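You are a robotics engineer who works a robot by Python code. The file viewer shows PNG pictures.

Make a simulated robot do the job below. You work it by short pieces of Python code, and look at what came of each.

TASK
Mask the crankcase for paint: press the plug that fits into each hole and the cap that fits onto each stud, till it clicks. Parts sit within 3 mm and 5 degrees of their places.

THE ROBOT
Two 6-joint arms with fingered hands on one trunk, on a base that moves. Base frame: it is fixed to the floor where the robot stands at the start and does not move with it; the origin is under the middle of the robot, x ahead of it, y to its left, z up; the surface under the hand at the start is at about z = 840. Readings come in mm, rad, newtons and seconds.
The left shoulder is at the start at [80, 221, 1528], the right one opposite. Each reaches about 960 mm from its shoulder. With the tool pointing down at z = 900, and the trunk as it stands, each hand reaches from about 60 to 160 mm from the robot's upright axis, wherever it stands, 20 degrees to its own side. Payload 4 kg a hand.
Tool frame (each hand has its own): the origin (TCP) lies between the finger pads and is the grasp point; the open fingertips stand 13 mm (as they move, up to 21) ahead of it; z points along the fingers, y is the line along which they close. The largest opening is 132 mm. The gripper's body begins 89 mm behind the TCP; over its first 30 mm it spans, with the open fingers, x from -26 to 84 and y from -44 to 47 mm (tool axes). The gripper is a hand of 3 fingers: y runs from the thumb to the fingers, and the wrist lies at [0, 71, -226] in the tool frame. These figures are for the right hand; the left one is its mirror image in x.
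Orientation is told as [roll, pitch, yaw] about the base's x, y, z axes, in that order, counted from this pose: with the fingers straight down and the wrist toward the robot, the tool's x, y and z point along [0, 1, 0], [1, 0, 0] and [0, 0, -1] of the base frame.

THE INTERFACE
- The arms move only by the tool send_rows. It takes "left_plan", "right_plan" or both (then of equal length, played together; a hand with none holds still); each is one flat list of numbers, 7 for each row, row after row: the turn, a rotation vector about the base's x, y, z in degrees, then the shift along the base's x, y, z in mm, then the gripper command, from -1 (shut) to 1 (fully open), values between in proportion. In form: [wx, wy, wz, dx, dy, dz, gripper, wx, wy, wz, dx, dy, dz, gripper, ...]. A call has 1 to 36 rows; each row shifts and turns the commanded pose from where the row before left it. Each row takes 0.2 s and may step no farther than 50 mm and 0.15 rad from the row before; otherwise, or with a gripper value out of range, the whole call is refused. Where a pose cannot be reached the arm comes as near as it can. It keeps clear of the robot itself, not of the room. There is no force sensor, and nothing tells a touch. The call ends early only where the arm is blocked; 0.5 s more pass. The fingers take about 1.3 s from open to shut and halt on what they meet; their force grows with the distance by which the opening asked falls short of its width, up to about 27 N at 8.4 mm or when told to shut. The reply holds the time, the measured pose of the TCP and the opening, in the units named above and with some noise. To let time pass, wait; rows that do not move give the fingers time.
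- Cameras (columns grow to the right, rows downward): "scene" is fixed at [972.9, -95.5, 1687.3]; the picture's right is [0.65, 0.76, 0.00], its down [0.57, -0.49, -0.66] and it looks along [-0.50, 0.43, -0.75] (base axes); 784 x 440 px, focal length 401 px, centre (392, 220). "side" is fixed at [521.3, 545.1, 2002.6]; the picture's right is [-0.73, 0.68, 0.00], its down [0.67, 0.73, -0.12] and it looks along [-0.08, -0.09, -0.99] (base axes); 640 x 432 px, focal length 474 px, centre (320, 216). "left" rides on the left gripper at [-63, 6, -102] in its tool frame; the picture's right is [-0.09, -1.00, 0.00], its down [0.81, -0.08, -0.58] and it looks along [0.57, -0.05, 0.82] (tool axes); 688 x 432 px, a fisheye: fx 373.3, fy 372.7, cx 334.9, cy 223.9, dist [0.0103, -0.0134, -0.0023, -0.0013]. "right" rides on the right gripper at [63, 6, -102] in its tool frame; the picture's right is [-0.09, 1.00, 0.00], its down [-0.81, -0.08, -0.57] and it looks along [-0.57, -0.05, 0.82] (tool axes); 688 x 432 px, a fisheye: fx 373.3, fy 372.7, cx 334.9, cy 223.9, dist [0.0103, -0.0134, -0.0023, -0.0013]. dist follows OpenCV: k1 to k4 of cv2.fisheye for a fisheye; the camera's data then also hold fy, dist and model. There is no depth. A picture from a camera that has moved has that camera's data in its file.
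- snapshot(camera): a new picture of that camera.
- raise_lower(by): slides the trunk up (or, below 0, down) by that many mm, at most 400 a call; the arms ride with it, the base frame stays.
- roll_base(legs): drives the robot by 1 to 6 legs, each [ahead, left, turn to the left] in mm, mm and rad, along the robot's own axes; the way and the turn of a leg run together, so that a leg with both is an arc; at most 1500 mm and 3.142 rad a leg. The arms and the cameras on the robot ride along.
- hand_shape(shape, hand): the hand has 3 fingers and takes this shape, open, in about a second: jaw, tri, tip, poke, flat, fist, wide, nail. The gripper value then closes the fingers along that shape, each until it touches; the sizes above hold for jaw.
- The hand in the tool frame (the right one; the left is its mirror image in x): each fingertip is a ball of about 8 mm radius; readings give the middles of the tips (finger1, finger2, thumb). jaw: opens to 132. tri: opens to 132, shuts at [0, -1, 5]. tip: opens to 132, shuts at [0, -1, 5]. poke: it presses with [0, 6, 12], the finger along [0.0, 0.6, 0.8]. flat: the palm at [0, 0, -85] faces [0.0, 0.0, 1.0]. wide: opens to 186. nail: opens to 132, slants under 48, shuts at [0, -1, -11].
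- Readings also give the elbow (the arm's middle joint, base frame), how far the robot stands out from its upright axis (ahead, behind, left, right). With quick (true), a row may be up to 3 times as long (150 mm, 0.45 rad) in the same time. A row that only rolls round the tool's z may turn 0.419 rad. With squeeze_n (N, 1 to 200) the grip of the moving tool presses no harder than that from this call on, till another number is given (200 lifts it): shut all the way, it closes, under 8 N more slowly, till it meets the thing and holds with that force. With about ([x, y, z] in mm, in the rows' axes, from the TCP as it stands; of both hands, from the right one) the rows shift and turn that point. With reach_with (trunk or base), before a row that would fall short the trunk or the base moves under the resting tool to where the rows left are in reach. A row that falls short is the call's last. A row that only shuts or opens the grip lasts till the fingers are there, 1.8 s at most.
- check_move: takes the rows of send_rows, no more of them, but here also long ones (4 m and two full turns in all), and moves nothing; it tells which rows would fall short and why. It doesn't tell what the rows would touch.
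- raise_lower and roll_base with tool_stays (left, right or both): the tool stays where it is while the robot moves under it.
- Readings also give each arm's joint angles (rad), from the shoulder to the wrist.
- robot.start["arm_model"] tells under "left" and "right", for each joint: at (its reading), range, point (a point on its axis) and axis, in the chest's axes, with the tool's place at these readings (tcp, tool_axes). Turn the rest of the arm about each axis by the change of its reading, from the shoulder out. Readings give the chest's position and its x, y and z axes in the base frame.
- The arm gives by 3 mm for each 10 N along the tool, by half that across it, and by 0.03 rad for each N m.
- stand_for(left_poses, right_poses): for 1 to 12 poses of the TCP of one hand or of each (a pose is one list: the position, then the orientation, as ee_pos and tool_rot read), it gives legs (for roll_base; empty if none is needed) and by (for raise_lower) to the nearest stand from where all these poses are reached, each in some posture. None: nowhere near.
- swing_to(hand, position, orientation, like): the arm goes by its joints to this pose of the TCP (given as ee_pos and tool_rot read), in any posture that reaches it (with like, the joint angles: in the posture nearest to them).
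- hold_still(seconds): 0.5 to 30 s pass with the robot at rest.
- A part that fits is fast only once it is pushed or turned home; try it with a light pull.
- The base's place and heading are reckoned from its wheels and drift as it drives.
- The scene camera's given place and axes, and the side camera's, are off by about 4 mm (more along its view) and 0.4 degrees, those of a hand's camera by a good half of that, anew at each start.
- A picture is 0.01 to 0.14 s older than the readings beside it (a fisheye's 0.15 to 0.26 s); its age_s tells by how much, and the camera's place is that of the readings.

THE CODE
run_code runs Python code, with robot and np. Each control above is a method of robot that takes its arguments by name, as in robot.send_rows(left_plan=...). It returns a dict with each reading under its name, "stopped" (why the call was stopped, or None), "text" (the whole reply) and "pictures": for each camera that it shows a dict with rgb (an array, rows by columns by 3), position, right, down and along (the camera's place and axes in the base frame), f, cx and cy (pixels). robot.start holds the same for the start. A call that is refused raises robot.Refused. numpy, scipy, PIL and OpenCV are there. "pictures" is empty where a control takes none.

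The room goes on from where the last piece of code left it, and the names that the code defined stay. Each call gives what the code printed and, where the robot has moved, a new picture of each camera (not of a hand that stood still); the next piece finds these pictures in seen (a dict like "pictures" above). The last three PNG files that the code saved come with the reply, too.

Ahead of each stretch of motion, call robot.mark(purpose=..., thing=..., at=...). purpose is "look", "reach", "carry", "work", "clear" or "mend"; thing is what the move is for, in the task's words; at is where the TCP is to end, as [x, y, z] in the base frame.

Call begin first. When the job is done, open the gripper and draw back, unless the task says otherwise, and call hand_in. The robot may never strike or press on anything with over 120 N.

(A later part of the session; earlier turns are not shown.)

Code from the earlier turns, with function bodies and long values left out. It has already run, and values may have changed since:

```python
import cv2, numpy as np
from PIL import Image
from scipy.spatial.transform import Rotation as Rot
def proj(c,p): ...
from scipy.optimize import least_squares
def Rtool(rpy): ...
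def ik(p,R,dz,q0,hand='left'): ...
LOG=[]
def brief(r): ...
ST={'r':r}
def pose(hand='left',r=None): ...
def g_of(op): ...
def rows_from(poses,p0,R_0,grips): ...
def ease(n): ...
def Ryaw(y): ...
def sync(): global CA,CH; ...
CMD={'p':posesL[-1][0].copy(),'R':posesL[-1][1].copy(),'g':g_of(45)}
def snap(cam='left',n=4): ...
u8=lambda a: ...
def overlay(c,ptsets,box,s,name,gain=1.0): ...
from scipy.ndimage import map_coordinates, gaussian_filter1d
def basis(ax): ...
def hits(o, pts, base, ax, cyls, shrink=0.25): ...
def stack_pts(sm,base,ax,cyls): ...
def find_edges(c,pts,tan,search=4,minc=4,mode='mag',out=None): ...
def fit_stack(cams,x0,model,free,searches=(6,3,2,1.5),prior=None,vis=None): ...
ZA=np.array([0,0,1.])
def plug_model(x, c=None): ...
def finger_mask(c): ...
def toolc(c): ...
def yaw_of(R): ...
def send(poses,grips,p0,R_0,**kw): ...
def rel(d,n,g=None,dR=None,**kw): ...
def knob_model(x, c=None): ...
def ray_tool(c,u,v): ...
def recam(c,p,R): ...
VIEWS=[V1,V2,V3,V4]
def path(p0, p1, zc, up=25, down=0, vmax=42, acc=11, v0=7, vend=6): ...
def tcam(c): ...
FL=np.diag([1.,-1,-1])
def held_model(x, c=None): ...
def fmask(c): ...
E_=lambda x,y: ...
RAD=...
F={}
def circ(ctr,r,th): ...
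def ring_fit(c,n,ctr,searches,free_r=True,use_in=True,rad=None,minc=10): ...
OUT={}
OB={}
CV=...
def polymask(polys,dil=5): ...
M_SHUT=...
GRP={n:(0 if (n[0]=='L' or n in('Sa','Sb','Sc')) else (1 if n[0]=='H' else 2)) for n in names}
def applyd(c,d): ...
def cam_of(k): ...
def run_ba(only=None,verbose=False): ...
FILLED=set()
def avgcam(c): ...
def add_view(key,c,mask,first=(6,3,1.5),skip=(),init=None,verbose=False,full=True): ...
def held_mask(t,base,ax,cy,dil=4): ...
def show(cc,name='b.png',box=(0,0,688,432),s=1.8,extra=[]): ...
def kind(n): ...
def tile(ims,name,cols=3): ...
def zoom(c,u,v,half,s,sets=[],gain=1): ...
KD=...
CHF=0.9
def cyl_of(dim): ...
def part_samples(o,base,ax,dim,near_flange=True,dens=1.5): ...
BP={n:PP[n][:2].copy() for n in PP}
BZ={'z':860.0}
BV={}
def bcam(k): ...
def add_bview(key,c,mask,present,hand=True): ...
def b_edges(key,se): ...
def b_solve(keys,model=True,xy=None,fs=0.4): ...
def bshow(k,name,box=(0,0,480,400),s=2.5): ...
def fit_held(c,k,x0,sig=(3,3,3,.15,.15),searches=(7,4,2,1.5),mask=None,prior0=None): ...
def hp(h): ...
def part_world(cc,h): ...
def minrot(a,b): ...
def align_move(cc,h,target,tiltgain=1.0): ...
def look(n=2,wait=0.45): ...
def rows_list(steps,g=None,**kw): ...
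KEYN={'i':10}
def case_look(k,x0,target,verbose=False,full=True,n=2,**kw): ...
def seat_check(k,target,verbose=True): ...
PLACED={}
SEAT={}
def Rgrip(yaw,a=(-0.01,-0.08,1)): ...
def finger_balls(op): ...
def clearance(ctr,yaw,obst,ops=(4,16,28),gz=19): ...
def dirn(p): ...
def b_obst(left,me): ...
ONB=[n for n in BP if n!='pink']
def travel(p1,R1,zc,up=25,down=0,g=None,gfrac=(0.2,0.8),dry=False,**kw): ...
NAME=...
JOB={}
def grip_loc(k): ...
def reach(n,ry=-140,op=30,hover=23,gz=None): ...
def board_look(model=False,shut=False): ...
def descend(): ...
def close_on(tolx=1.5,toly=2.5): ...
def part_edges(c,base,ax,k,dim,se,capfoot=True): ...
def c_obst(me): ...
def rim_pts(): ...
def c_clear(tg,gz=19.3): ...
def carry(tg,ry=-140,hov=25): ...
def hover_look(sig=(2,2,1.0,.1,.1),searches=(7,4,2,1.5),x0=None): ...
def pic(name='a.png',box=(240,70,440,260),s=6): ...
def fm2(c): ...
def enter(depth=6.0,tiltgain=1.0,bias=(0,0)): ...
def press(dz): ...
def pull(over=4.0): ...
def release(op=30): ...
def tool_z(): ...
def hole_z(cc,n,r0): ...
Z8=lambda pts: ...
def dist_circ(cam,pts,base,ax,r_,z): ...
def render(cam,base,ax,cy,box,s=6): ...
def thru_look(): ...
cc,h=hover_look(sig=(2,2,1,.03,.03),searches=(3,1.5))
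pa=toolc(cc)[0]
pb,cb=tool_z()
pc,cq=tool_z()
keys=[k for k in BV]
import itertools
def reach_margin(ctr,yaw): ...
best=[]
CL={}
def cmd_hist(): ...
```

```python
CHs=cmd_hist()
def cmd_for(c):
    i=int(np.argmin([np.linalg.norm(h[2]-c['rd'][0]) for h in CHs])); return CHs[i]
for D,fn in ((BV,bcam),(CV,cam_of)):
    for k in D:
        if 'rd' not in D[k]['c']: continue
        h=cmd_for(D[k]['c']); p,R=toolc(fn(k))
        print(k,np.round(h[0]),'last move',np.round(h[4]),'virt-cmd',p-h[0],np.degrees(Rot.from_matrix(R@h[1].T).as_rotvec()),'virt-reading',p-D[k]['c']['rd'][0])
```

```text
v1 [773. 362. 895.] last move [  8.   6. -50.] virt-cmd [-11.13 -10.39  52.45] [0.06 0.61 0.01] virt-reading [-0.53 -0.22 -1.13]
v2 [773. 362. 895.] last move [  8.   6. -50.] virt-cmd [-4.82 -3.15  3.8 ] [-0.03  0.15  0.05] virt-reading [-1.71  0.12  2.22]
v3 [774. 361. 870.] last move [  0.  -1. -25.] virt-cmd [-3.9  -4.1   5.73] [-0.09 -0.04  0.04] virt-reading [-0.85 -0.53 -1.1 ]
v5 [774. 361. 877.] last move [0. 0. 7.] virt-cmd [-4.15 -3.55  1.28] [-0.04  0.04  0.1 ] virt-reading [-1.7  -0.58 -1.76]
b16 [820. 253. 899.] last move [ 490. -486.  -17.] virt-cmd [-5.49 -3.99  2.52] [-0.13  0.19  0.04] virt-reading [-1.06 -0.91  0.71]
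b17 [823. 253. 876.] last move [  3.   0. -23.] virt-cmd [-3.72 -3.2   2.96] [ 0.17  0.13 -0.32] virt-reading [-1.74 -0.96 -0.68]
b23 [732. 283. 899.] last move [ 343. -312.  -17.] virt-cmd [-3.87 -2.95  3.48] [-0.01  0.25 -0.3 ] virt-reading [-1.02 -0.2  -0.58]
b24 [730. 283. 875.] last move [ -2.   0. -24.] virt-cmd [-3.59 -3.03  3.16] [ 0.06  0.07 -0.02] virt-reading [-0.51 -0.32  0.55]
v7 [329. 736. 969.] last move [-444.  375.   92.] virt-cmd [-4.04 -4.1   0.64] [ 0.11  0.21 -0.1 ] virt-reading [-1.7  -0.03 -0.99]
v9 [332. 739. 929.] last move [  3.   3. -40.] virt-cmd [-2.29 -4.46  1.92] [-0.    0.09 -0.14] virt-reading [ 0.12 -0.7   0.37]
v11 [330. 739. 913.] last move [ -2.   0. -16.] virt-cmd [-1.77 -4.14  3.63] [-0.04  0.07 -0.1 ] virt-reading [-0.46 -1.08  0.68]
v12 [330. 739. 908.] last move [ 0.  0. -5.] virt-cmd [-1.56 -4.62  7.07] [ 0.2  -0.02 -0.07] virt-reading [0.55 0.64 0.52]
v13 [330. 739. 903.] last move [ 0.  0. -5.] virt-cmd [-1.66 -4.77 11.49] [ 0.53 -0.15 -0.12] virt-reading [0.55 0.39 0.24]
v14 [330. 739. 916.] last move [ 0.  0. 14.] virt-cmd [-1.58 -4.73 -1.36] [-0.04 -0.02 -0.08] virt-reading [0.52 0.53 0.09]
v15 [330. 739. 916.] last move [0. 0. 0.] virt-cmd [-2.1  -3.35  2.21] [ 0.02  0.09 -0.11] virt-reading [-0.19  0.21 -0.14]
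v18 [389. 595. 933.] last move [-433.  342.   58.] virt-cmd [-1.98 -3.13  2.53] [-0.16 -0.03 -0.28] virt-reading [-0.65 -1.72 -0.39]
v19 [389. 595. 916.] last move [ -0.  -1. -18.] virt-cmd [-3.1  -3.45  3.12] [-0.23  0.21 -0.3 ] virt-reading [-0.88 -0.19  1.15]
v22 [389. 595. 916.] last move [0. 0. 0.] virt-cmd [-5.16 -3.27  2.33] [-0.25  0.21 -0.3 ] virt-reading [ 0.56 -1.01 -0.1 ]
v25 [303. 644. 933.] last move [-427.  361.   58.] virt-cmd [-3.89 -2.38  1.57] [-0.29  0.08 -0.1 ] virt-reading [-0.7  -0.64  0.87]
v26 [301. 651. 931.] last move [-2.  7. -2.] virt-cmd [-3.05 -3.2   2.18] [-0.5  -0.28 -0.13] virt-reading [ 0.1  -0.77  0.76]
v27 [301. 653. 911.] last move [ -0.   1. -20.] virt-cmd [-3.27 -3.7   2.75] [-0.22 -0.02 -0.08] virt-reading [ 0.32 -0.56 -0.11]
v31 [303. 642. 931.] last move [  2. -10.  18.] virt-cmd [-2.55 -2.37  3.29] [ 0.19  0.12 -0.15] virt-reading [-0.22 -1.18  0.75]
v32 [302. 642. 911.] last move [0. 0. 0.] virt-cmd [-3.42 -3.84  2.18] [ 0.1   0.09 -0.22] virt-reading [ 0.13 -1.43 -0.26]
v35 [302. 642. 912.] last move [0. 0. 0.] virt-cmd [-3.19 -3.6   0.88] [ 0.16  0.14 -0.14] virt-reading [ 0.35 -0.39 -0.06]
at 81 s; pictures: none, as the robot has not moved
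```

```python
OFF={'b':np.array([-3.7,-3.2,3.0]),'c':np.array([-3.1,-3.8,2.5])}
def cmdpose():
    h=cmd_hist()[-1]; return h[0],h[1]
def travel(p1,R1,zc,up=25,down=0,g=None,gfrac=(0.2,0.8),dry=False,vend=3,**kw):
    # p1 is the commanded end point
    p0,R_0=cmdpose()
    w=Rot.from_matrix(R1@R_0.T).as_rotvec(); vm=46
    while True:
        pts,h=path(p0,p1,zc,up,down,vmax=vm,vend=vend,acc=11,**kw)
        if np.linalg.norm(w)*np.max(np.diff(np.r_[0,h]))<0.14: break
        vm-=3
    pts=np.vstack([pts,pts[-1]]); h=np.r_[h,1]
    g0=CMD['g']; g=g0 if g is None else g
    poses=[(p,Rot.from_rotvec(w*hi).as_matrix()@R_0) for p,hi in zip(pts,h)]
    # the opening changes in one step on the way (small steps would go by way of a wider one)
    gr=[g if hi>0.3 else g0 for hi in h]
    LP=rows_from(poses,p0,R_0,gr)
    ck=robot.check_move(left_plan=LP)['text']
    if dry or not ck.startswith('every'):
        print(ck); print(pts)
        if not dry: raise RuntimeError('not in reach')
        return
    r=send(poses,gr,p0,R_0); print('rows',len(poses),'reading-cmd',pose()[0]-p1,r['stopped'])
    return r
def grip_loc(k):
    yb={'white':-1.8,'or':-2.0}.get(k,-2.9); gz={'or':22.5,'blk':22.5}.get(k,19.0)
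    return np.array([0.9,yb+0.08*(gz-9),-gz])
def grasp_cmd():
    return np.r_[BP[JOB['n']],BZ['z']]-JOB['R']@FL@JOB['loc']-OFF['b']
def reach(n,ry=-140,op=26,hover=0,gz=None):
    k=kind(n); yaw=dirn(BP[n])+ry; R=Rgrip(yaw); loc=grip_loc(k)
    if gz: loc=loc+np.array([0,0.08,-1])*(gz+loc[2])
    JOB.clear(); JOB.update(n=n,k=k,R=R,loc=loc)
    pg=grasp_cmd()
    robot.mark(purpose="reach",thing=NAME[k],at=np.round(pg+OFF['b'],0).tolist())
    travel(pg+[0,0,hover],R,max(cmdpose()[0][2]+38,958),up=22,down=30-hover if hover<24 else 6,g=g_of(op))
    cc=board_look(); print('virt-cmd',toolc(cc)[0]-cmdpose()[0])
    return cc
def descend():
    d=grasp_cmd()-cmdpose()[0]; print('descend',d)
    return rows_list([[d[0]*a,d[1]*a,d[2]*b] for a,b in zip([0.6,0.4,0,0,0],[0.13,0.3,0.32,0.19,0.06])]+[[0,0,0]])
def grip_err():
    p,R=toolc(bcam(JOB['key'])); loc=FL@R.T@(np.r_[BP[JOB['n']],BZ['z']]-p); return loc,loc-JOB['loc']
def close_on(sq=7,tolx=0.9,toly=2.0):
    loc,e=grip_err(); print('grip error',e); R=toolc(bcam(JOB['key']))[1]
    if abs(e[0])>tolx or abs(e[1])>toly or e[2]>1.8 or e[2]<-2.5: print('NOT CLOSING'); return None
    r=rows_list([[0,0,0,0,0,0,-1]],squeeze_n=sq); brief(r)
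    c=look(2,0); up=FL@R.T@ZA; x0=np.r_[loc,up[:2]/up[2]]; JOB['x_pick']=x0
    h=fit_held(c,JOB['k'],x0,sig=(1.5,2,0.2,.03,.03),mask=fm2(c),searches=(5,3,1.5)); hp(h); JOB['h0']=h
    overlay(h['t'],[h['pts'],h['m']],(265,115,405,250),7,'a.png')
    return h
reach('ye2',-155,op=18,hover=25)
bshow(JOB['key'],'a.png',(100,50,520,350),2.8)
print(clearance([*BP['ye2'],BZ['z']],dirn(BP['ye2'])-155,b_obst(ONB,'ye2'),ops=(3,10,18)))
```

```text
rows 24 reading-cmd [-3.44 -5.14  0.66] None
b36 d [-0.05 -0.17  0.51  1.71 -1.38 -0.65] med 0.30 ['blue3', 'or2', 'blk1', 'blk2', 'ye2', 'pur'] part in hand frame [ -0.67   0.36 -41.93]
virt-cmd [-4.12 -4.66  1.03]
(np.float64(3.8), 'blk2')
at 86 s; pictures: scene, left, side, a.png
```

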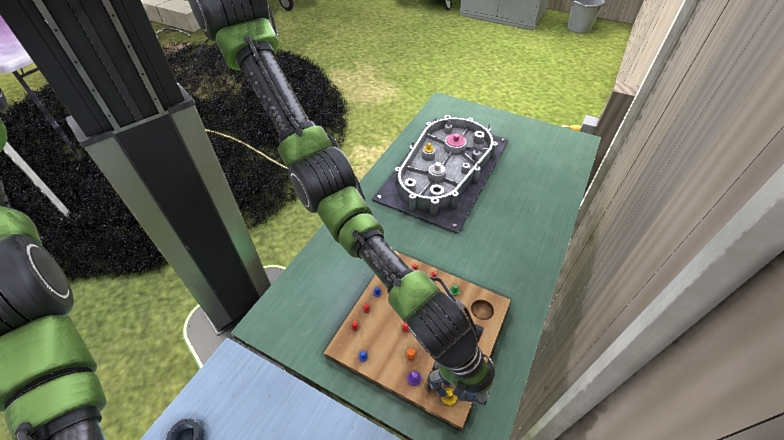

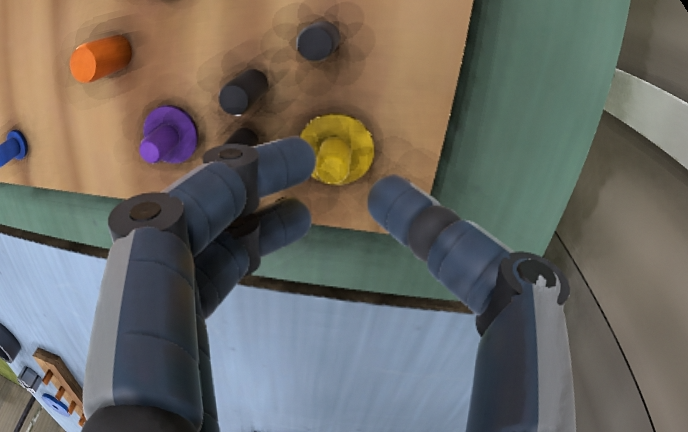

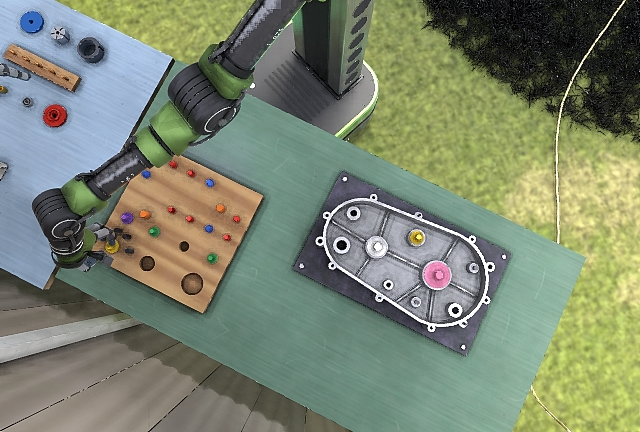

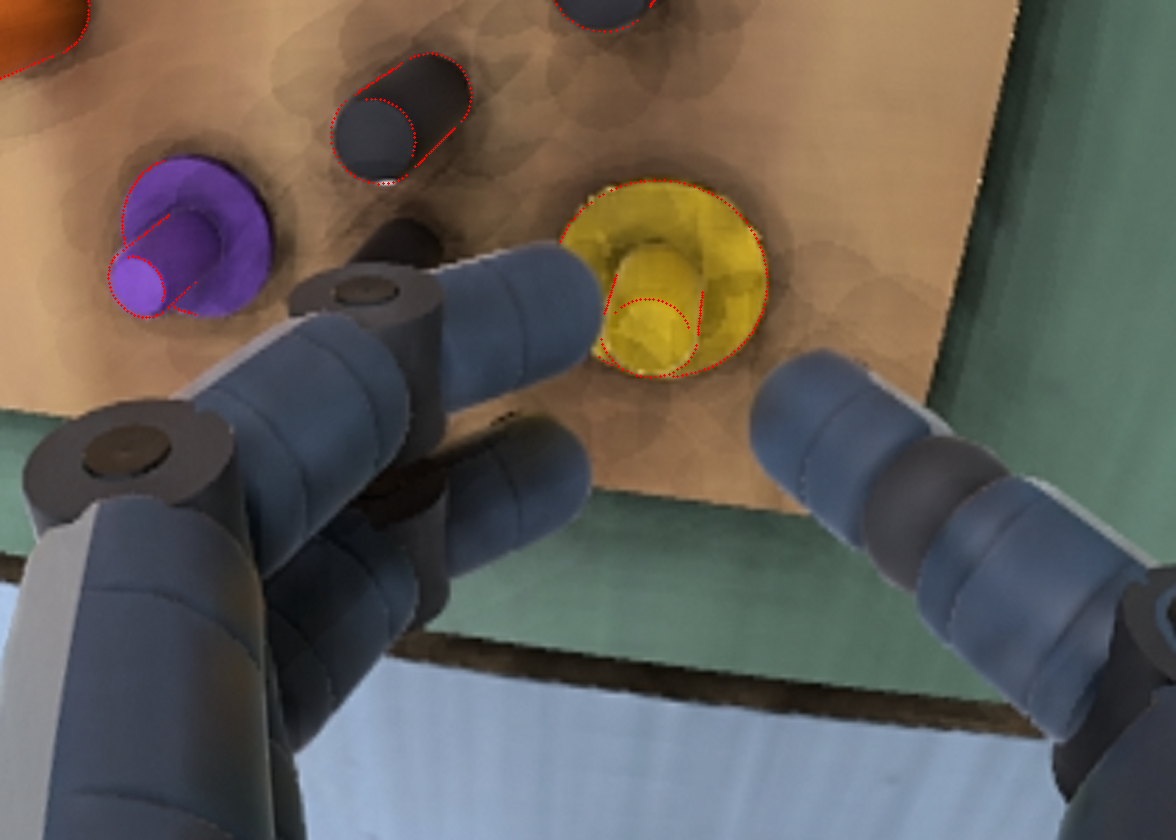

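```python
def descend(wl=0.6):
    lo=toolc(bcam(JOB['key']))[0]-cmdpose()[0]
    d=grasp_cmd()-wl*(lo-OFF['b'])-cmdpose()[0]; print('descend',d)
    rows_list([[d[0]*a,d[1]*a,d[2]*b] for a,b in zip([0.6,0.4,0,0,0],[0.13,0.3,0.32,0.19,0.06])]+[[0,0,0]])
    cc=board_look(); print('virt-cmd',toolc(cc)[0]-cmdpose()[0])
descend(0.7); h=close_on(8)
```

```text
descend [ -0.26   1.52 -23.62]
b37 d [-0.93 -0.01  0.36  1.01 -1.   -0.82] med 0.24 ['or2', 'blk1', 'blk2', 'ye2', 'pur'] part in hand frame [  2.96  -2.93 -19.73]
virt-cmd [-3.97 -2.01  2.29]
grip error [ 2.06 -0.83 -0.73]
NOT CLOSING
at 88 s; pictures: scene, left, side
```

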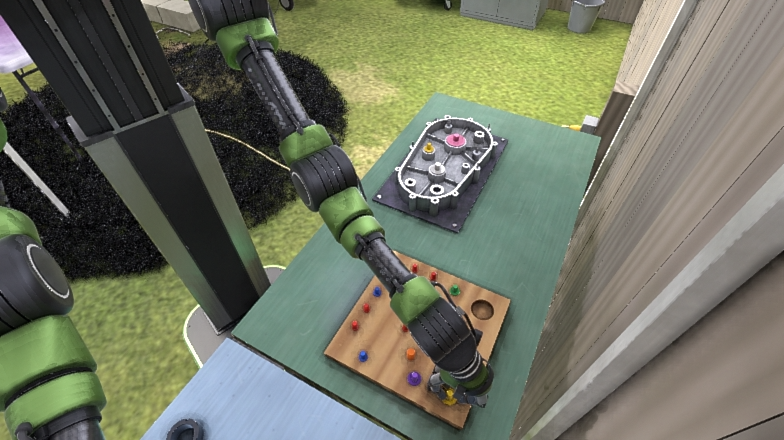

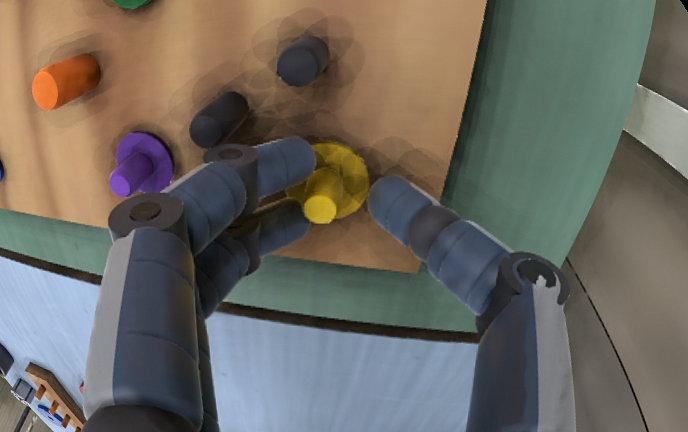

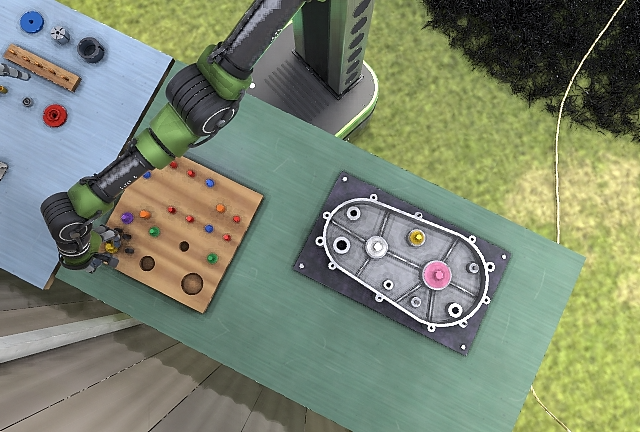

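```python
def nudge(gain=0.9):
    loc,e=grip_err(); R=toolc(bcam(JOB['key']))[1]; d=R@FL@e*gain
    if abs(d[2])<1: d[2]=0
    print('nudge',d); rows_list([d*0.6,d*0.4,[0,0,0]]); cc=board_look(); print('virt-cmd',toolc(cc)[0]-cmdpose()[0])
nudge(0.85); h=close_on(8)
```

```text
nudge [-0.04 -1.9   0.  ]
b38 d [-1.7   0.71 -0.22  0.99 -0.89 -1.52] med 0.29 ['or2', 'blk1', 'blk2', 'ye2', 'pur'] part in hand frame [  1.87  -2.05 -19.16]
virt-cmd [-4.15 -1.65  1.79]
grip error [ 0.97  0.05 -0.16]
NOT CLOSING
at 89 s; pictures: scene, side
```

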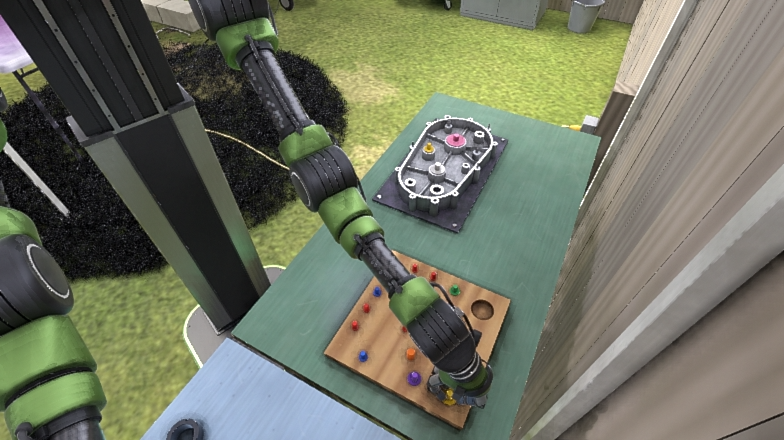

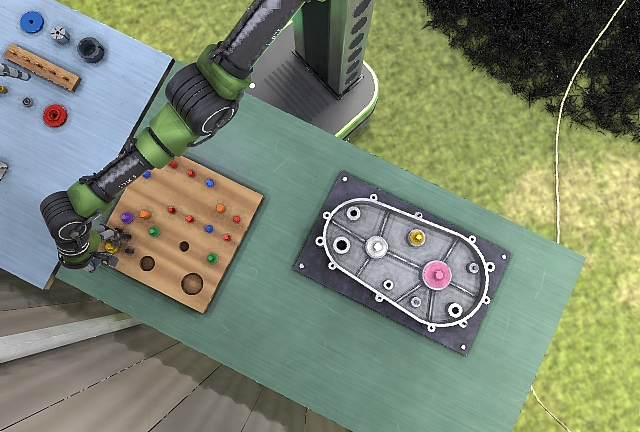

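```python
h=close_on(8,tolx=1.2)
```

```text
grip error [ 0.97  0.05 -0.16]
t 90.4 stopped None L [855.1, 161.4, 877.6] [-0.009, -0.086, -2.758] open 2.7 tips [[-12.8, 6.9, 4.8], [11.8, 10.0, 4.3], [1.1, -8.9, 3.5]]
held [ -0.3   -1.45 -19.07] tilt [ 5.49 -3.29] med 0.43 frac 0.51 sd [0.13 0.09 0.18] [0.44 0.42]
at 90 s; pictures: scene, left, side, a.png
```

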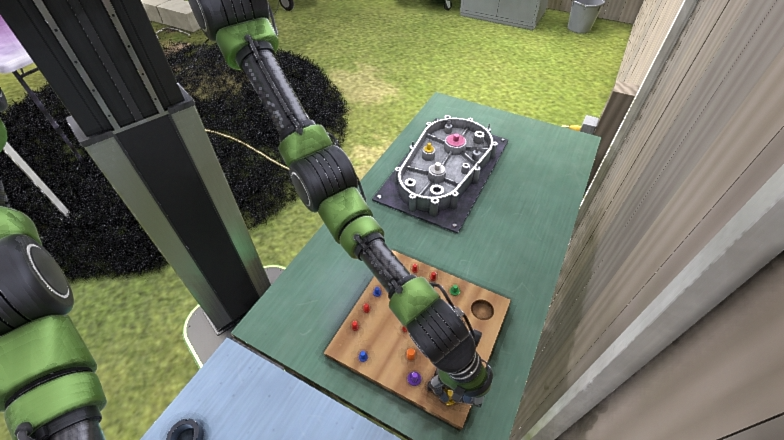

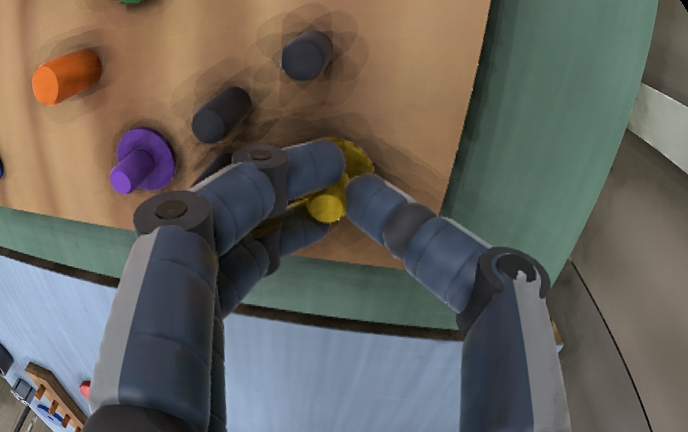

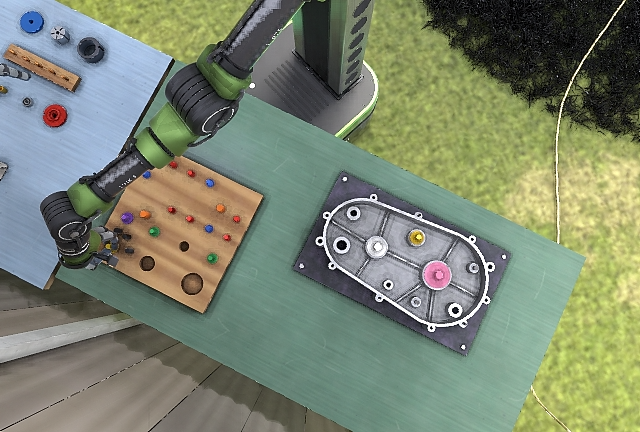

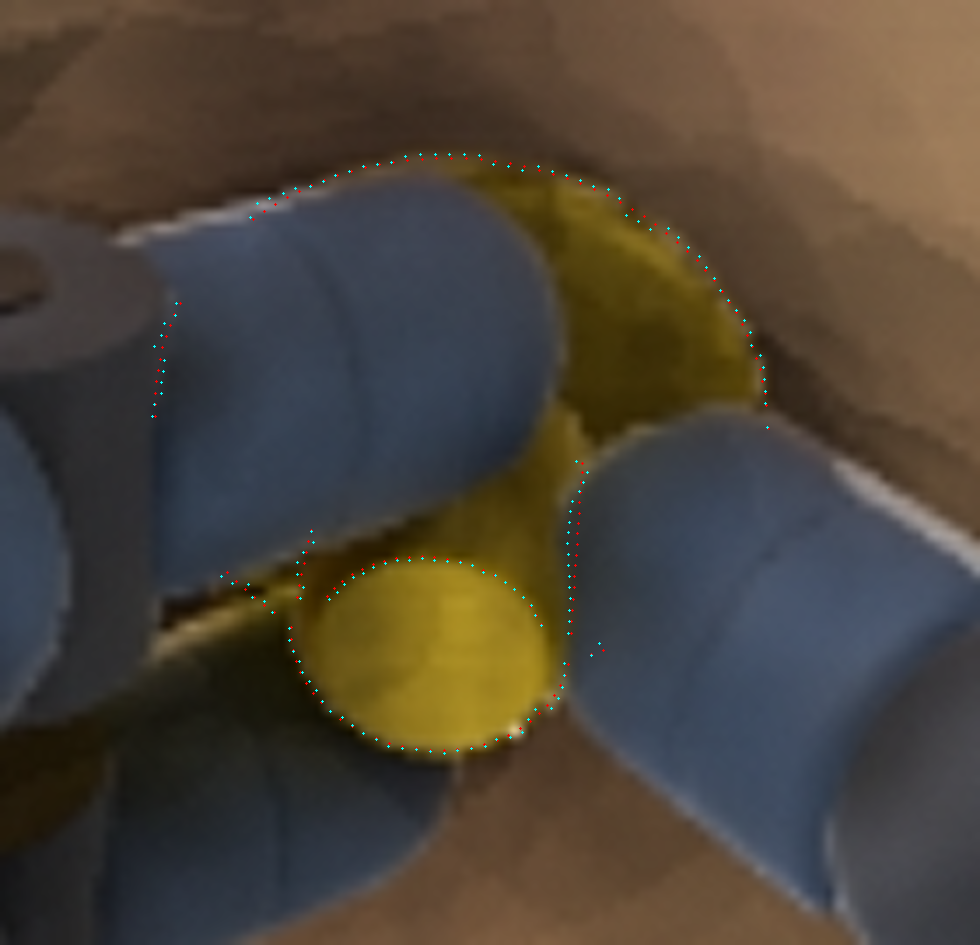

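```python
TF=2.8
def cyl_of(dim):
    rf,rb,h=dim
    return [(max(rf,0.01),-TF,0),(rb,0 if rf>0 else -TF,h-CHF),(rb-CHF,h-CHF,h)]
def colour_mask(c,k):
    im=c['rgb'].astype(np.float32); r_,g_,b_=im[...,0],im[...,1],im[...,2]; s=im.sum(2)+30
    v={'ye':(np.minimum(r_,g_*1.15)-b_)/s/0.36,'gr':(g_-np.maximum(r_,b_))/s/0.18,'blue':(b_-np.maximum(r_,g_))/s/0.28,'red':(r_-np.maximum(g_,b_))/s/0.45,'or':(r_-b_)/s/0.5}[k]
    return np.clip(v,0,1)
def held_edges(t,base,ax,k,se):
    dim=KD[k]; o=np.array(t['position']); cy=cyl_of(dim)
    sm=part_samples(o,base,ax,dim,near_flange=True,dens=2.0)
    a,b,axn=basis(ax); v=o-base; ph=np.arctan2(v@b,v@a)
    sm[(sm[:,0]==0)&(np.abs(sm[:,1]-ph)<1.4),2]=0
    pts,tan=stack_pts(sm,base,ax,cy)
    vis=(sm[:,0]>0)|~hits(o,pts,base,ax,cy[1:],shrink=-0.6)
    m,nr,ok,mk=find_edges(t,pts,tan,se,minc=2.5)
    if 'cm' in t:
        # the flange: outline of the part's colour
        t2=dict(t,rgb=np.repeat(t['cm'][...,None],3,2)*100); f=sm[:,0]==0
        m2,nr2,ok2,mk2=find_edges(t2,pts,tan,se,minc=9); m[f]=m2[f]; ok[f]=ok2[f]
        # an edge counts only with the part's colour just inside it
        ctr=proj(t,base+np.outer(np.array(cy)[sm[:,0].astype(int),2],axn)*(sm[:,2:3]*0+1)*(sm[:,3:4]==0)+np.outer(dim[2]*sm[:,2]*(sm[:,3]==1),axn))
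        inn=ctr-m; inn/=np.linalg.norm(inn,axis=1)[:,None]; q=m+2.5*inn
        ok&=map_coordinates(t['cm'],[q[:,1],q[:,0]],order=1)>0.5
    ok&=vis
    return sm[ok],m[ok],nr[ok],len(sm)
def fit_held(c,k,x0,sig=(3,3,3,.15,.15),searches=(7,4,2,1.5),mask=None,prior0=None):
    t=tcam(c); t['mask']=fm2(c) if mask is None else mask
    if k in('ye','gr','blue','red','or'): t['cm']=colour_mask(c,k)
    x=np.array(x0,float); p0=np.array(x0 if prior0 is None else prior0,float); cy=cyl_of(KD[k])
    for se in searches:
        sm,m,nr,N=held_edges(t,x[:3],np.r_[x[3:],1],k,se)
        def f(y): return ((proj(t,stack_pts(sm,y[:3],np.r_[y[3:],1],cy)[0])-m)*nr).sum(1)
        fs=0.5 if se<3 else 1.5
        def ff(y):
            r=f(y); dy=y-p0; hg=-p0[2]-9   # the prior is on the place of the knob between the tips
            dy=np.r_[dy[:2]+hg*dy[3:],dy[2:]]
            return np.r_[np.sign(r)*fs*np.sqrt(np.log1p((r/fs)**2)),dy/np.array(sig)*1.5]
        res=least_squares(ff,x,x_scale=[1,1,1,.05,.05]); x=res.x
    r=f(x); cov=np.linalg.inv(res.jac.T@res.jac)*1.5**2
    return dict(x=x,t=t,pts=stack_pts(sm,x[:3],np.r_[x[3:],1],cy)[0],m=m,med=np.median(np.abs(r)),frac=(np.abs(r)<0.7).sum()/N,sd=np.sqrt(np.diag(cov)),k=k)
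h=fit_held(VIEWS[-1],'ye',JOB['x_pick'],sig=(1.5,2,0.2,.05,.05),searches=(5,3,1.5)); hp(h); JOB['h0']=h
i1=overlay(h['t'],[h['pts'],h['m']],(275,115,395,235),5,None,1.4)
def carry(tg,ry=-140,hov=24):
    h=JOB['h0']; JOB['tg']=tg; a=np.r_[0.5*JOB['x_pick'][3:]+0.5*h['x'][3:],1]; R=Rgrip(dirn(F[tg])+ry,a)
    ps=F[tg]+[0,0,3.0]-R@FL@h['x'][:3]
    robot.mark(purpose="carry",thing=NAME[JOB['k']],at=np.round(ps,0).tolist())
    travel(ps-OFF['c']+[0,0,hov-3],R,max(970,ps[2]+hov+18),up=20,down=8)
    brief(ST['r'])
def scene_pic(cc,h,half=13,s=23):
    scx=snap('scene',10); scam=dict(cam_of('sc'),rgb=scx['rgb']); w_,ax=part_world(cc,h); k=JOB['k']; tg=JOB['tg']
    a,b,_=basis(ax); th=np.linspace(0,6.28,40); ring=lambda r_,z:w_+z*ax+r_*(np.outer(np.cos(th),a)+np.outer(np.sin(th),b))
    if KD[k][0]>0: st=np.vstack([ring(KD[k][0],0),ring((KD[k][0]-4)*0.75,-14),w_+np.outer(np.linspace(-14,0,8),ax)])
    else: st=np.vstack([ring(KD[k][1],-TF),ring(KD[k][1],KD[k][2])])
    u,v=proj(scam,F[tg]+[0,0,14]); JOB['scam']=scam
    return zoom(scam,u,v,half,s,[st,circ(F[tg],RAD[tg][1],th)],1.25)
def pic(name='a.png'):
    cc=cam_of(JOB['ck']); h=JOB['h']; tg=JOB['tg']
    i2=overlay(cc,[np.vstack([circ(F[tg],r,np.linspace(0,6.28,int(30+3*r))) for r in RAD[tg]]),proj(h['t'],h['pts'])],(275,115,395,235),5,None,1.3)
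    tile([i2,scene_pic(cc,h)],name,2)
c_clear('Hy2')
carry('Hy2',-150); cc,h=hover_look(sig=(1.5,2,.3,.06,.06),searches=(5,3,1.5)); print('virt-cmd',toolc(cc)[0]-cmdpose()[0]); pic(); Image.fromarray(i1).save('b.png')
```

```text
held [  1.23  -1.99 -19.21] tilt [ 1.62 -1.78] med 0.41 frac 0.36 sd [0.24 0.23 0.2 ] [0.74 0.82]
Hy2 50 [(-160, '11.5', 'rim'), (-150, '9.3', 'rim'), (-140, '7.5', 'rim'), (-130, '6.1', 'rim'), (-120, '5.1', 'rim')]
rows 20 reading-cmd [-3.7  -3.62  3.13] None
t 95.4 stopped None L [442.1, 534.2, 935.9] [0.011, -0.06, -1.742] open 2.2 tips [[-12.0, 7.4, 3.8], [11.8, 10.0, 4.3], [1.1, -8.9, 3.5]]
held [  0.43  -2.02 -19.3 ] tilt [ 2.83 -1.28] med 0.32 frac 0.37 sd [0.31 0.22 0.29] [0.86 0.81]
v39 n 6 d [-1.55 -1.06  0.04  0.73  1.94 -0.98] zg [899.95 892.22 887.88]
tool [440.4  533.41 935.67] part-target [-3.21  0.27 24.38] lean [2.69 1.67] ['Hwhite', 'Hg2', 'Hb_in', 'L4', 'L6', 'Sb']
virt-cmd [-5.41 -4.41  2.91]
at 95 s; pictures: scene, left, side, a.png, b.png
```

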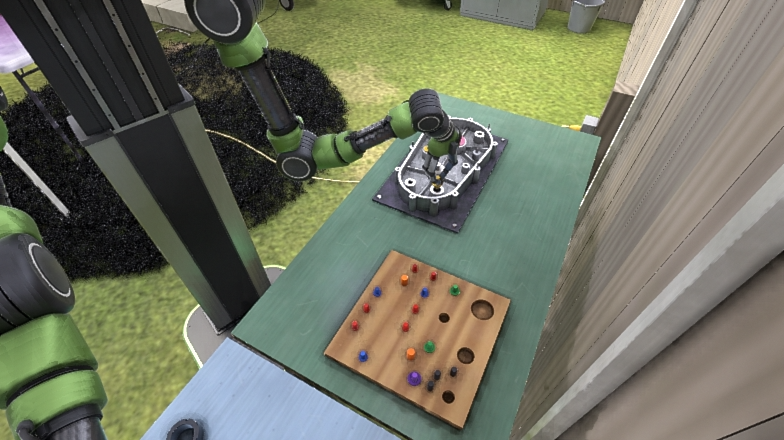

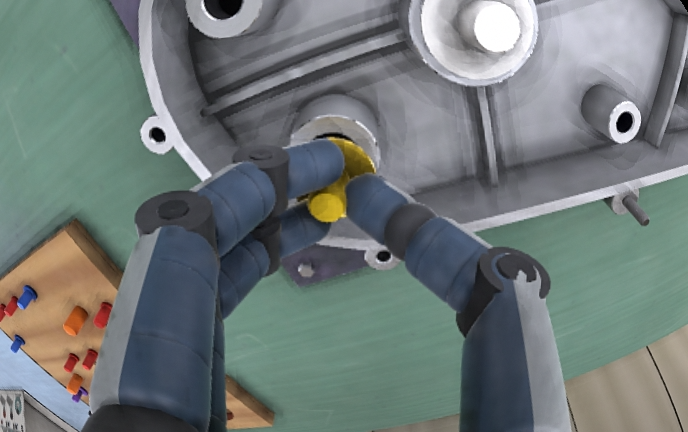

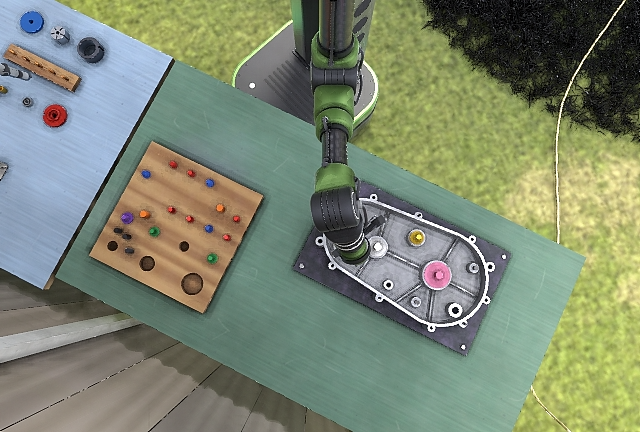

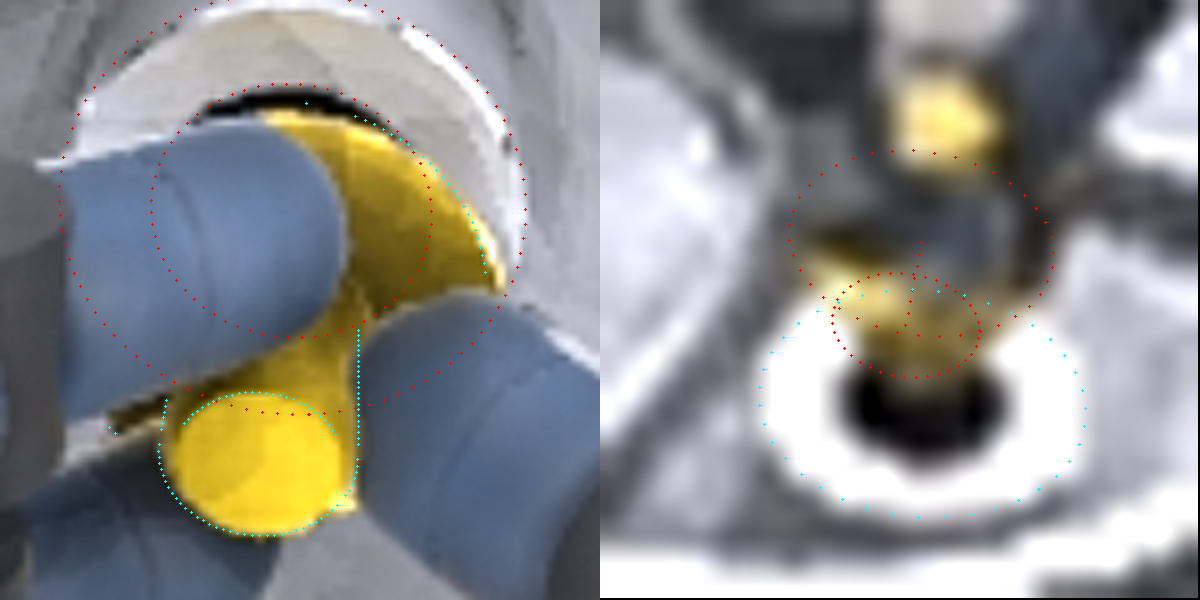

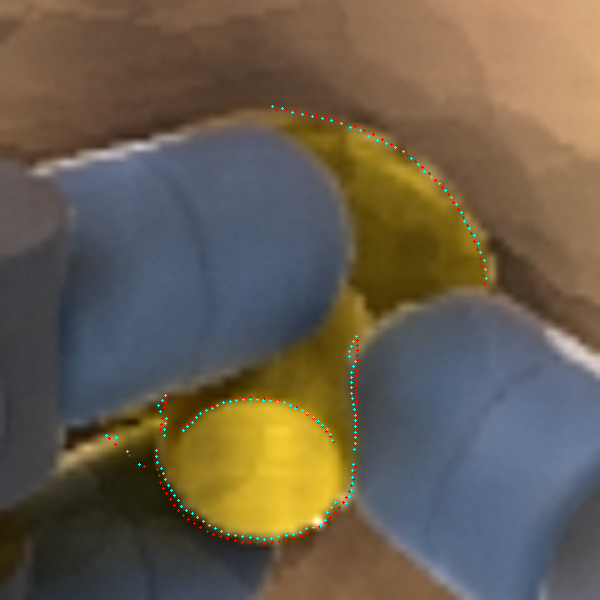

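```python
cpre=BV[JOB['key']]['c']; cpost=VIEWS[-2]; chov=VIEWS[-1]
x=JOB['x_pick']; t=tcam(cpre); a,b,ax=basis(np.r_[x[3:],1]); th=np.linspace(0,6.28,70)
ring=lambda r_,z:proj(t,x[:3]+z*ax+r_*(np.outer(np.cos(th),a)+np.outer(np.sin(th),b)))
sets=[np.vstack([ring(16,0),ring(5.6,19)]),ring(16,-2.8)]
tile([overlay(c_,sets,(285,130,385,230),6.5,None,g) for c_,g in ((cpre,1.6),(cpost,1.8),(chov,1.1))]+[overlay(cpre,[],(285,130,385,230),6.5,None,1.6)],'a.png',2)
```

```text
at 95 s; pictures: a.png
```

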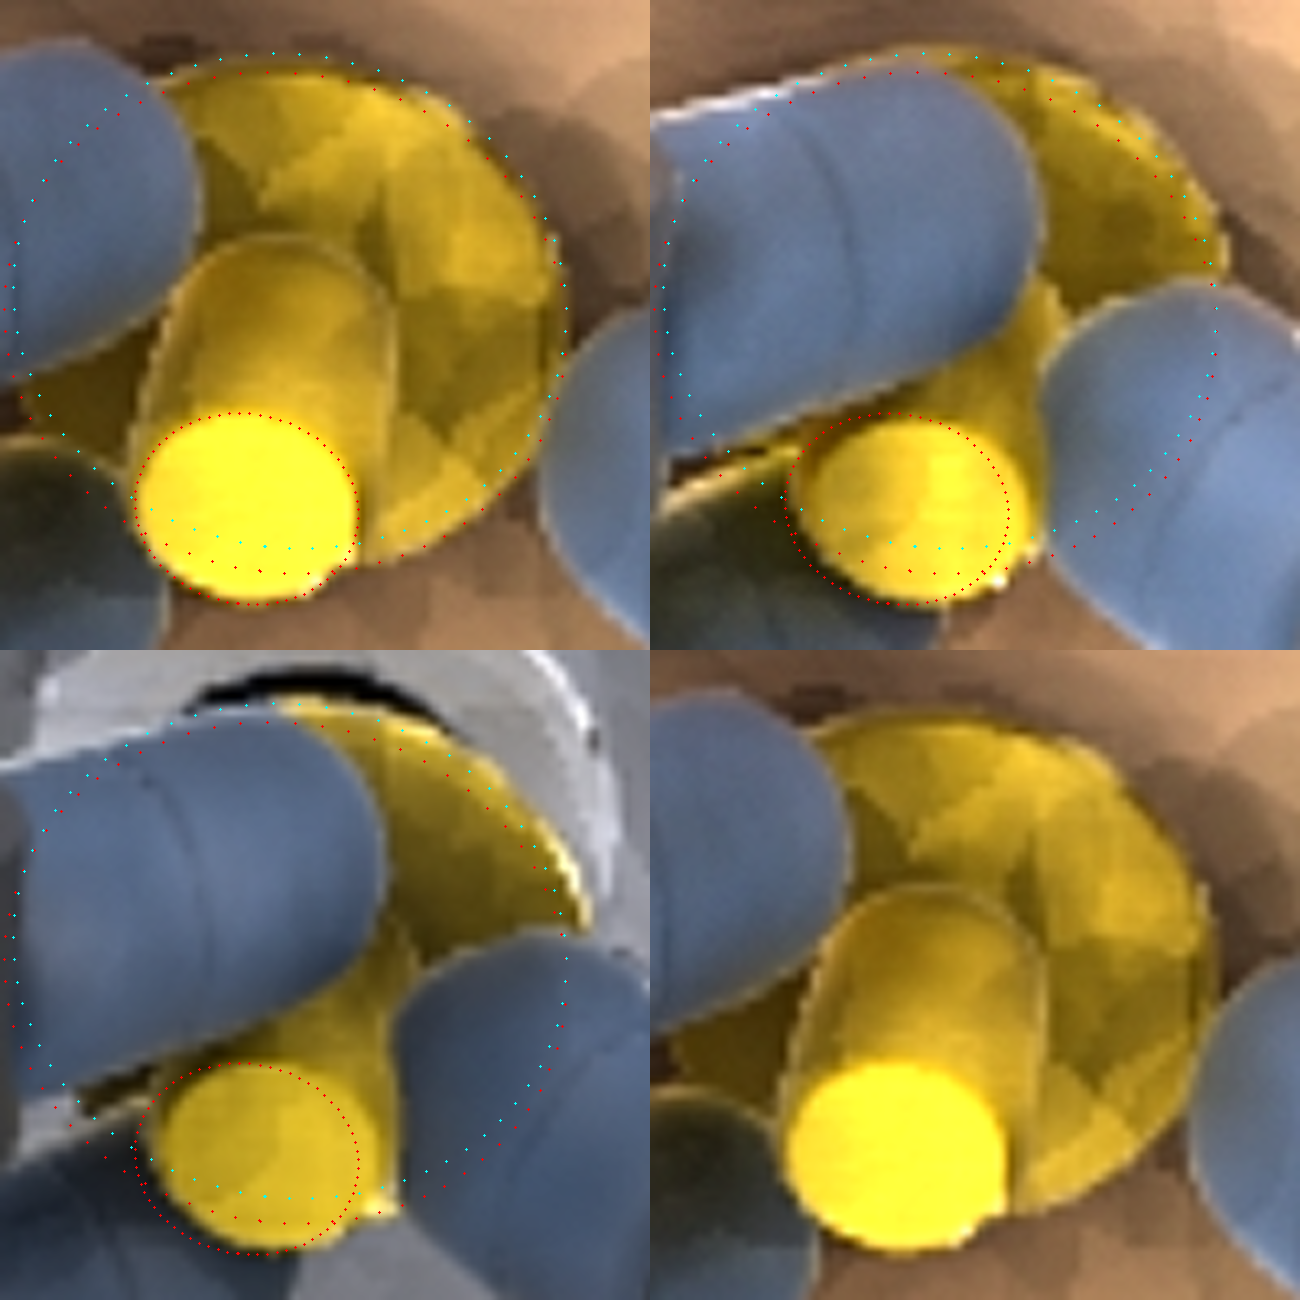

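```python
def held_edges(t,base,ax,k,se):
    dim=KD[k]; o=np.array(t['position']); cy=cyl_of(dim)
    sm=part_samples(o,base,ax,dim,near_flange=True,dens=2.0)
    a,b,axn=basis(ax); v=o-base; ph=np.arctan2(v@b,v@a)
    sm[(sm[:,0]==0)&(np.abs(sm[:,1]-ph)<1.4),2]=0
    pts,tan=stack_pts(sm,base,ax,cy)
    vis=(sm[:,0]>0)|~hits(o,pts,base,ax,cy[1:],shrink=-0.6)
    m,nr,ok,mk=find_edges(t,pts,tan,se,minc=2.5)
    if 'cm' in t:
        cyv=np.array(cy)[sm[:,0].astype(int)]
        ctr=proj(t,base+np.outer(cyv[:,1]+(cyv[:,2]-cyv[:,1])*sm[:,2],axn))
        inn=ctr-m; inn/=np.linalg.norm(inn,axis=1)[:,None]; q=m+3*inn
        ok&=map_coordinates(t['cm'],[q[:,1],q[:,0]],order=1)>0.45
    ok&=vis
    return sm[ok],m[ok],nr[ok],len(sm)
def fm2(c):
    im=cv2.GaussianBlur(c['rgb'].astype(np.float32),(0,0),0.6); r_,g_,b_=im[...,0],im[...,1],im[...,2]
    m=((b_>r_+16)&(b_<190)&(b_-g_<0.33*b_)&(g_-b_<5)&(r_<0.8*b_)).astype(np.uint8)
    m=cv2.morphologyEx(m,cv2.MORPH_OPEN,np.ones((5,5),np.uint8))
    return cv2.dilate(m,np.ones((3,3),np.uint8))
M_THIN=polymask([[(85,432),(95,300),(135,228),(135,200),(180,190),(232,165),(232,148),(270,143),(325,137),(346,152),(346,175),(335,235),(280,262),(275,278),(255,288),(226,320),(228,432)],
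 [(342,215),(345,182),(370,172),(415,200),(440,210),(488,247),(518,245),(550,275),(552,300),(572,432),(462,432),(462,330),(455,312),(405,268),(385,248)]],3)
def local_target(cc,tg,mask):
    c=dict(cc,mask=mask); x=F[tg].copy(); ri,ro=RAD[tg]; rim=GRP[tg]==0
    for se in (3,1.5,1.2):
        obs=[]
        for r_,mode in ((ri,'up'),(ro,'down')):
            if r_<=0: continue
            th=np.linspace(0,2*np.pi,int(2*np.pi*r_*2.5),endpoint=False)
            if rim and mode=='down': th=th[np.cos(th-OUT[tg])>-0.25]
            pts=circ(x,r_,th); tan=np.stack([-np.sin(th),np.cos(th),0*th],1)
            uv=proj(c,pts); t=proj(c,pts+.05*tan)-uv; sg=np.sign((np.stack([t[:,1],-t[:,0]],1)*(uv-proj(c,x))).sum(1).mean())
            m,nr,ok,mk=find_edges(c,pts,tan*sg,se,minc=9,mode=mode); obs.append((r_,th[ok],m[ok],nr[ok]))
        n=sum(len(o[1]) for o in obs)
        if n<5: return F[tg].copy(),0,np.zeros((1,2))
        def f(y): return np.concatenate([((proj(c,circ([y[0],y[1],x[2]],r_,th))-m)*nr).sum(1) for r_,th,m,nr in obs if len(th)])
        def ff(y):
            r=f(y); return np.r_[np.sign(r)*.4*np.sqrt(np.log1p((r/.4)**2)),(y-F[tg][:2])/0.5*1.2]
        x[:2]=least_squares(ff,x[:2]).x
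    return x,n,np.vstack([o[2] for o in obs])
def hover_look(sig=(1.5,2,.3,.05,.05),searches=(5,3,1.5),x0=None,c=None):
    if c is None: c=look(3,0); KEYN['i']+=1; key='v%d'%KEYN['i']
    else: key=JOB['ck']
    k=JOB['k']; tg=JOB['tg']
    h=fit_held(c,k,JOB['h0']['x'] if x0 is None else x0,sig=sig,searches=searches); hp(h)
    m=(M_THIN if KD[k][1]<7.5 else M_SHUT)|fm2(c)|held_mask(h['t'],h['x'][:3],np.r_[h['x'][3:],1],cyl_of(KD[k])+([(KD[k][0]-4.5,-13,-2)] if KD[k][0]>0 else []),2); t=avgcam(c)
    for tg2,kk in PLACED.items():
        base=F[tg2]+[0,0,SEAT.get(kk,3.5)]
        if (base-t['position'])@t['along']>30: m=m|held_mask(t,base,ZA,cyl_of(KD[kk]),3)
    cc=add_view(key,c,m); JOB['ck']=key; JOB['h']=h
    T,n,tp=local_target(cc,tg,m); JOB['T']=T; JOB['tp']=tp
    w,ax=part_world(cc,h); print('virt-cmd',toolc(cc)[0]-cmdpose()[0],'local target',T-F[tg],n,'part-target',w-T,'lean',np.degrees(ax[:2]),[n for kk,n in OB if kk==key])
    return cc,h
def pic(name='a.png'):
    cc=cam_of(JOB['ck']); h=JOB['h']; tg=JOB['tg']
    i2=overlay(cc,[np.vstack([circ(JOB['T'],r,np.linspace(0,6.28,int(30+3*r))) for r in RAD[tg]]),proj(h['t'],h['pts'])],(275,110,395,235),5,None,1.2)
    tile([i2,scene_pic(cc,h)],name,2)
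h=fit_held(cpost,'ye',JOB['x_pick'],sig=(1.5,2,0.2,.05,.05),searches=(5,3,1.5)); hp(h); JOB['h0']=h
cc,h=hover_look(c=chov); pic()
```

```text
held [  0.96  -1.5  -19.22] tilt [ 2.34 -3.28] med 0.48 frac 0.37 sd [0.24 0.23 0.19] [0.78 0.83]
held [  0.9   -1.86 -19.35] tilt [ 1.6  -1.87] med 0.38 frac 0.37 sd [0.27 0.23 0.29] [0.77 0.82]
v39 n 6 d [-1.55 -1.06  0.04  0.73  1.96 -0.99] zg [899.96 892.22 887.88]
virt-cmd [-5.41 -4.4   2.9 ] local target [0.39 0.05 0.  ] 152 part-target [-3.1   0.3  24.32] lean [1.39 1.31] ['Hwhite', 'Hg2', 'Hb_in', 'L4', 'L6', 'Sb']
at 95 s; pictures: a.png
```

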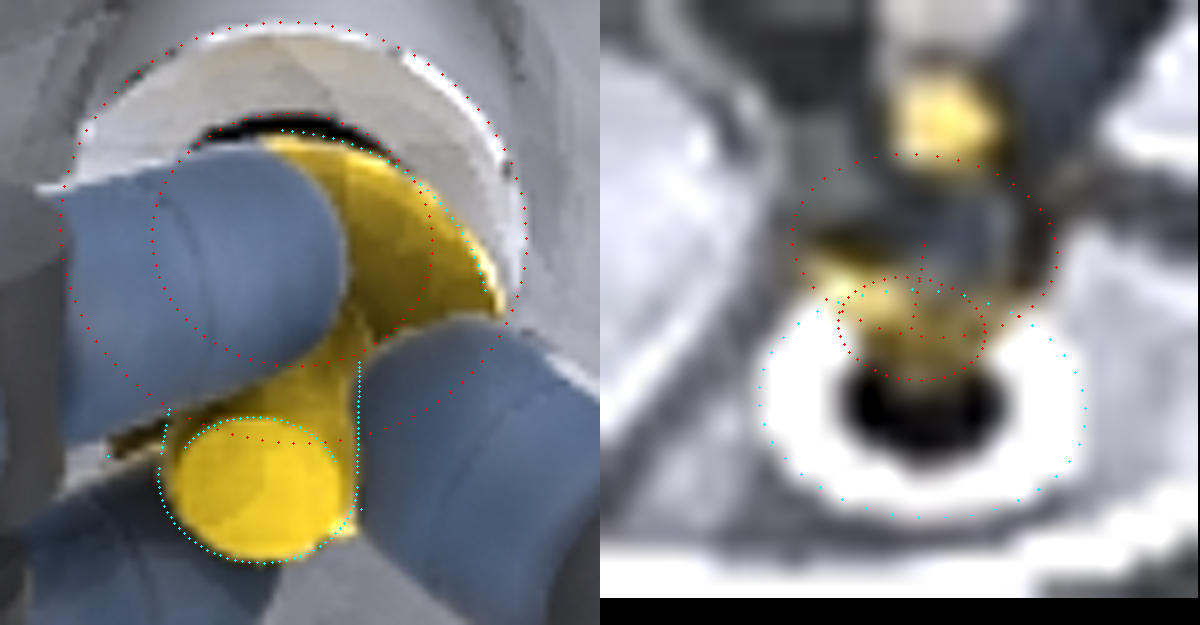

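```python
def chroma(c,k):
    im=c['rgb'].astype(np.float32); r_,g_,b_=im[...,0],im[...,1],im[...,2]
    return {'ye':g_-b_-0.6*np.maximum(r_-g_-25,0),'gr':g_-0.5*(r_+b_),'blue':b_-0.5*(r_+g_)-0.25*b_,'red':r_-np.maximum(g_,b_),'or':r_-b_}[k]
def outer_edges(t,k,uv,out,se):
    s=np.arange(-se-4,se+4.01,0.25); X=uv[:,None,:]+s[None,:,None]*out[:,None,:]
    samp=lambda im:map_coordinates(im,[X[...,1],X[...,0]],order=1,mode='nearest')
    ch=samp(t['ch']); prof=np.stack([samp(t['rgb'][...,j].astype(np.float32)) for j in range(3)],-1)
    g=np.linalg.norm(gaussian_filter1d(prof,2.0,axis=1,order=1)*4,axis=2)
    m=uv.copy(); ok=np.zeros(len(uv),bool)
    for i in range(len(uv)):
        bg=np.median(ch[i,-8:]); pk=ch[i,:-12].max()
        if pk-bg<18: continue
        j=np.where(ch[i]>bg+0.42*(pk-bg))[0].max(); s0=s[j]
        if abs(s0)>se+1: continue
        sc_=g[i]*np.exp(-0.5*((s-s0)/1.1)**2); j=sc_.argmax()
        w=np.clip(g[i]-0.6*g[i,j],0,None)*(np.abs(s-s[j])<1.0); m[i]=uv[i]+out[i]*(w@s)/w.sum(); ok[i]=True
    return m,ok
def held_edges(t,base,ax,k,se):
    dim=KD[k]; o=np.array(t['position']); cy=cyl_of(dim)
    sm=part_samples(o,base,ax,dim,near_flange=True,dens=2.0)
    a,b,axn=basis(ax); v=o-base; ph=np.arctan2(v@b,v@a)
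    sm[(sm[:,0]==0)&(np.abs(sm[:,1]-ph)<1.4),2]=0
    pts,tan=stack_pts(sm,base,ax,cy)
    vis=(sm[:,0]>0)|~hits(o,pts,base,ax,cy[1:],shrink=-0.6)
    m,nr,ok,mk=find_edges(t,pts,tan,se,minc=2.5)
    uv=proj(t,pts); cyv=np.array(cy)[sm[:,0].astype(int)]
    ctr=proj(t,base+np.outer(cyv[:,1]+(cyv[:,2]-cyv[:,1])*sm[:,2],axn))
    out=nr*np.sign(((uv-ctr)*nr).sum(1))[:,None]
    if 'cm' in t:
        if 'ch' not in t: t['ch']=chroma(t,k)
        f=(sm[:,0]==0)|((sm[:,0]==1)&(sm[:,2]==0))
        if f.any(): m[f],ok[f]=outer_edges(t,k,uv[f],out[f],se)
        q=m-3*out; ok&=map_coordinates(t['cm'],[q[:,1],q[:,0]],order=1)>0.4
        # where a finger lies just outside the flange's edge, the finger may hide it
        q=m+2.5*out; ok&=~(f&(map_coordinates(t['mask'].astype(np.float32),[q[:,1],q[:,0]],order=0)>0.5))
    # the knob's sides sink into the pads: leave them out there
    q=m+2.5*out; ok&=~((sm[:,3]==1)&(map_coordinates(t['mask'].astype(np.float32),[q[:,1],q[:,0]],order=0)>0.5)&(out[:,0]>0))
    ok&=vis
    return sm[ok],m[ok],nr[ok],len(sm)
ims=[]
for c_ in (cpost,chov):
    h=fit_held(c_,'ye',JOB['x_pick'],sig=(1.5,2,0.2,.04,.04),searches=(5,3,2)); hp(h); ims.append(overlay(h['t'],[h['pts'],h['m']],(285,130,385,230),6.5,None,1.3))
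tile(ims,'a.png',2)
```

```text
held [  1.17  -1.36 -19.2 ] tilt [ 1.7  -3.68] med 0.70 frac 0.27 sd [0.26 0.26 0.2 ] [0.83 0.93]
held [  1.26  -1.02 -19.21] tilt [ 0.42 -4.26] med 0.58 frac 0.30 sd [0.24 0.28 0.2 ] [0.71 0.91]
at 95 s; pictures: a.png
```

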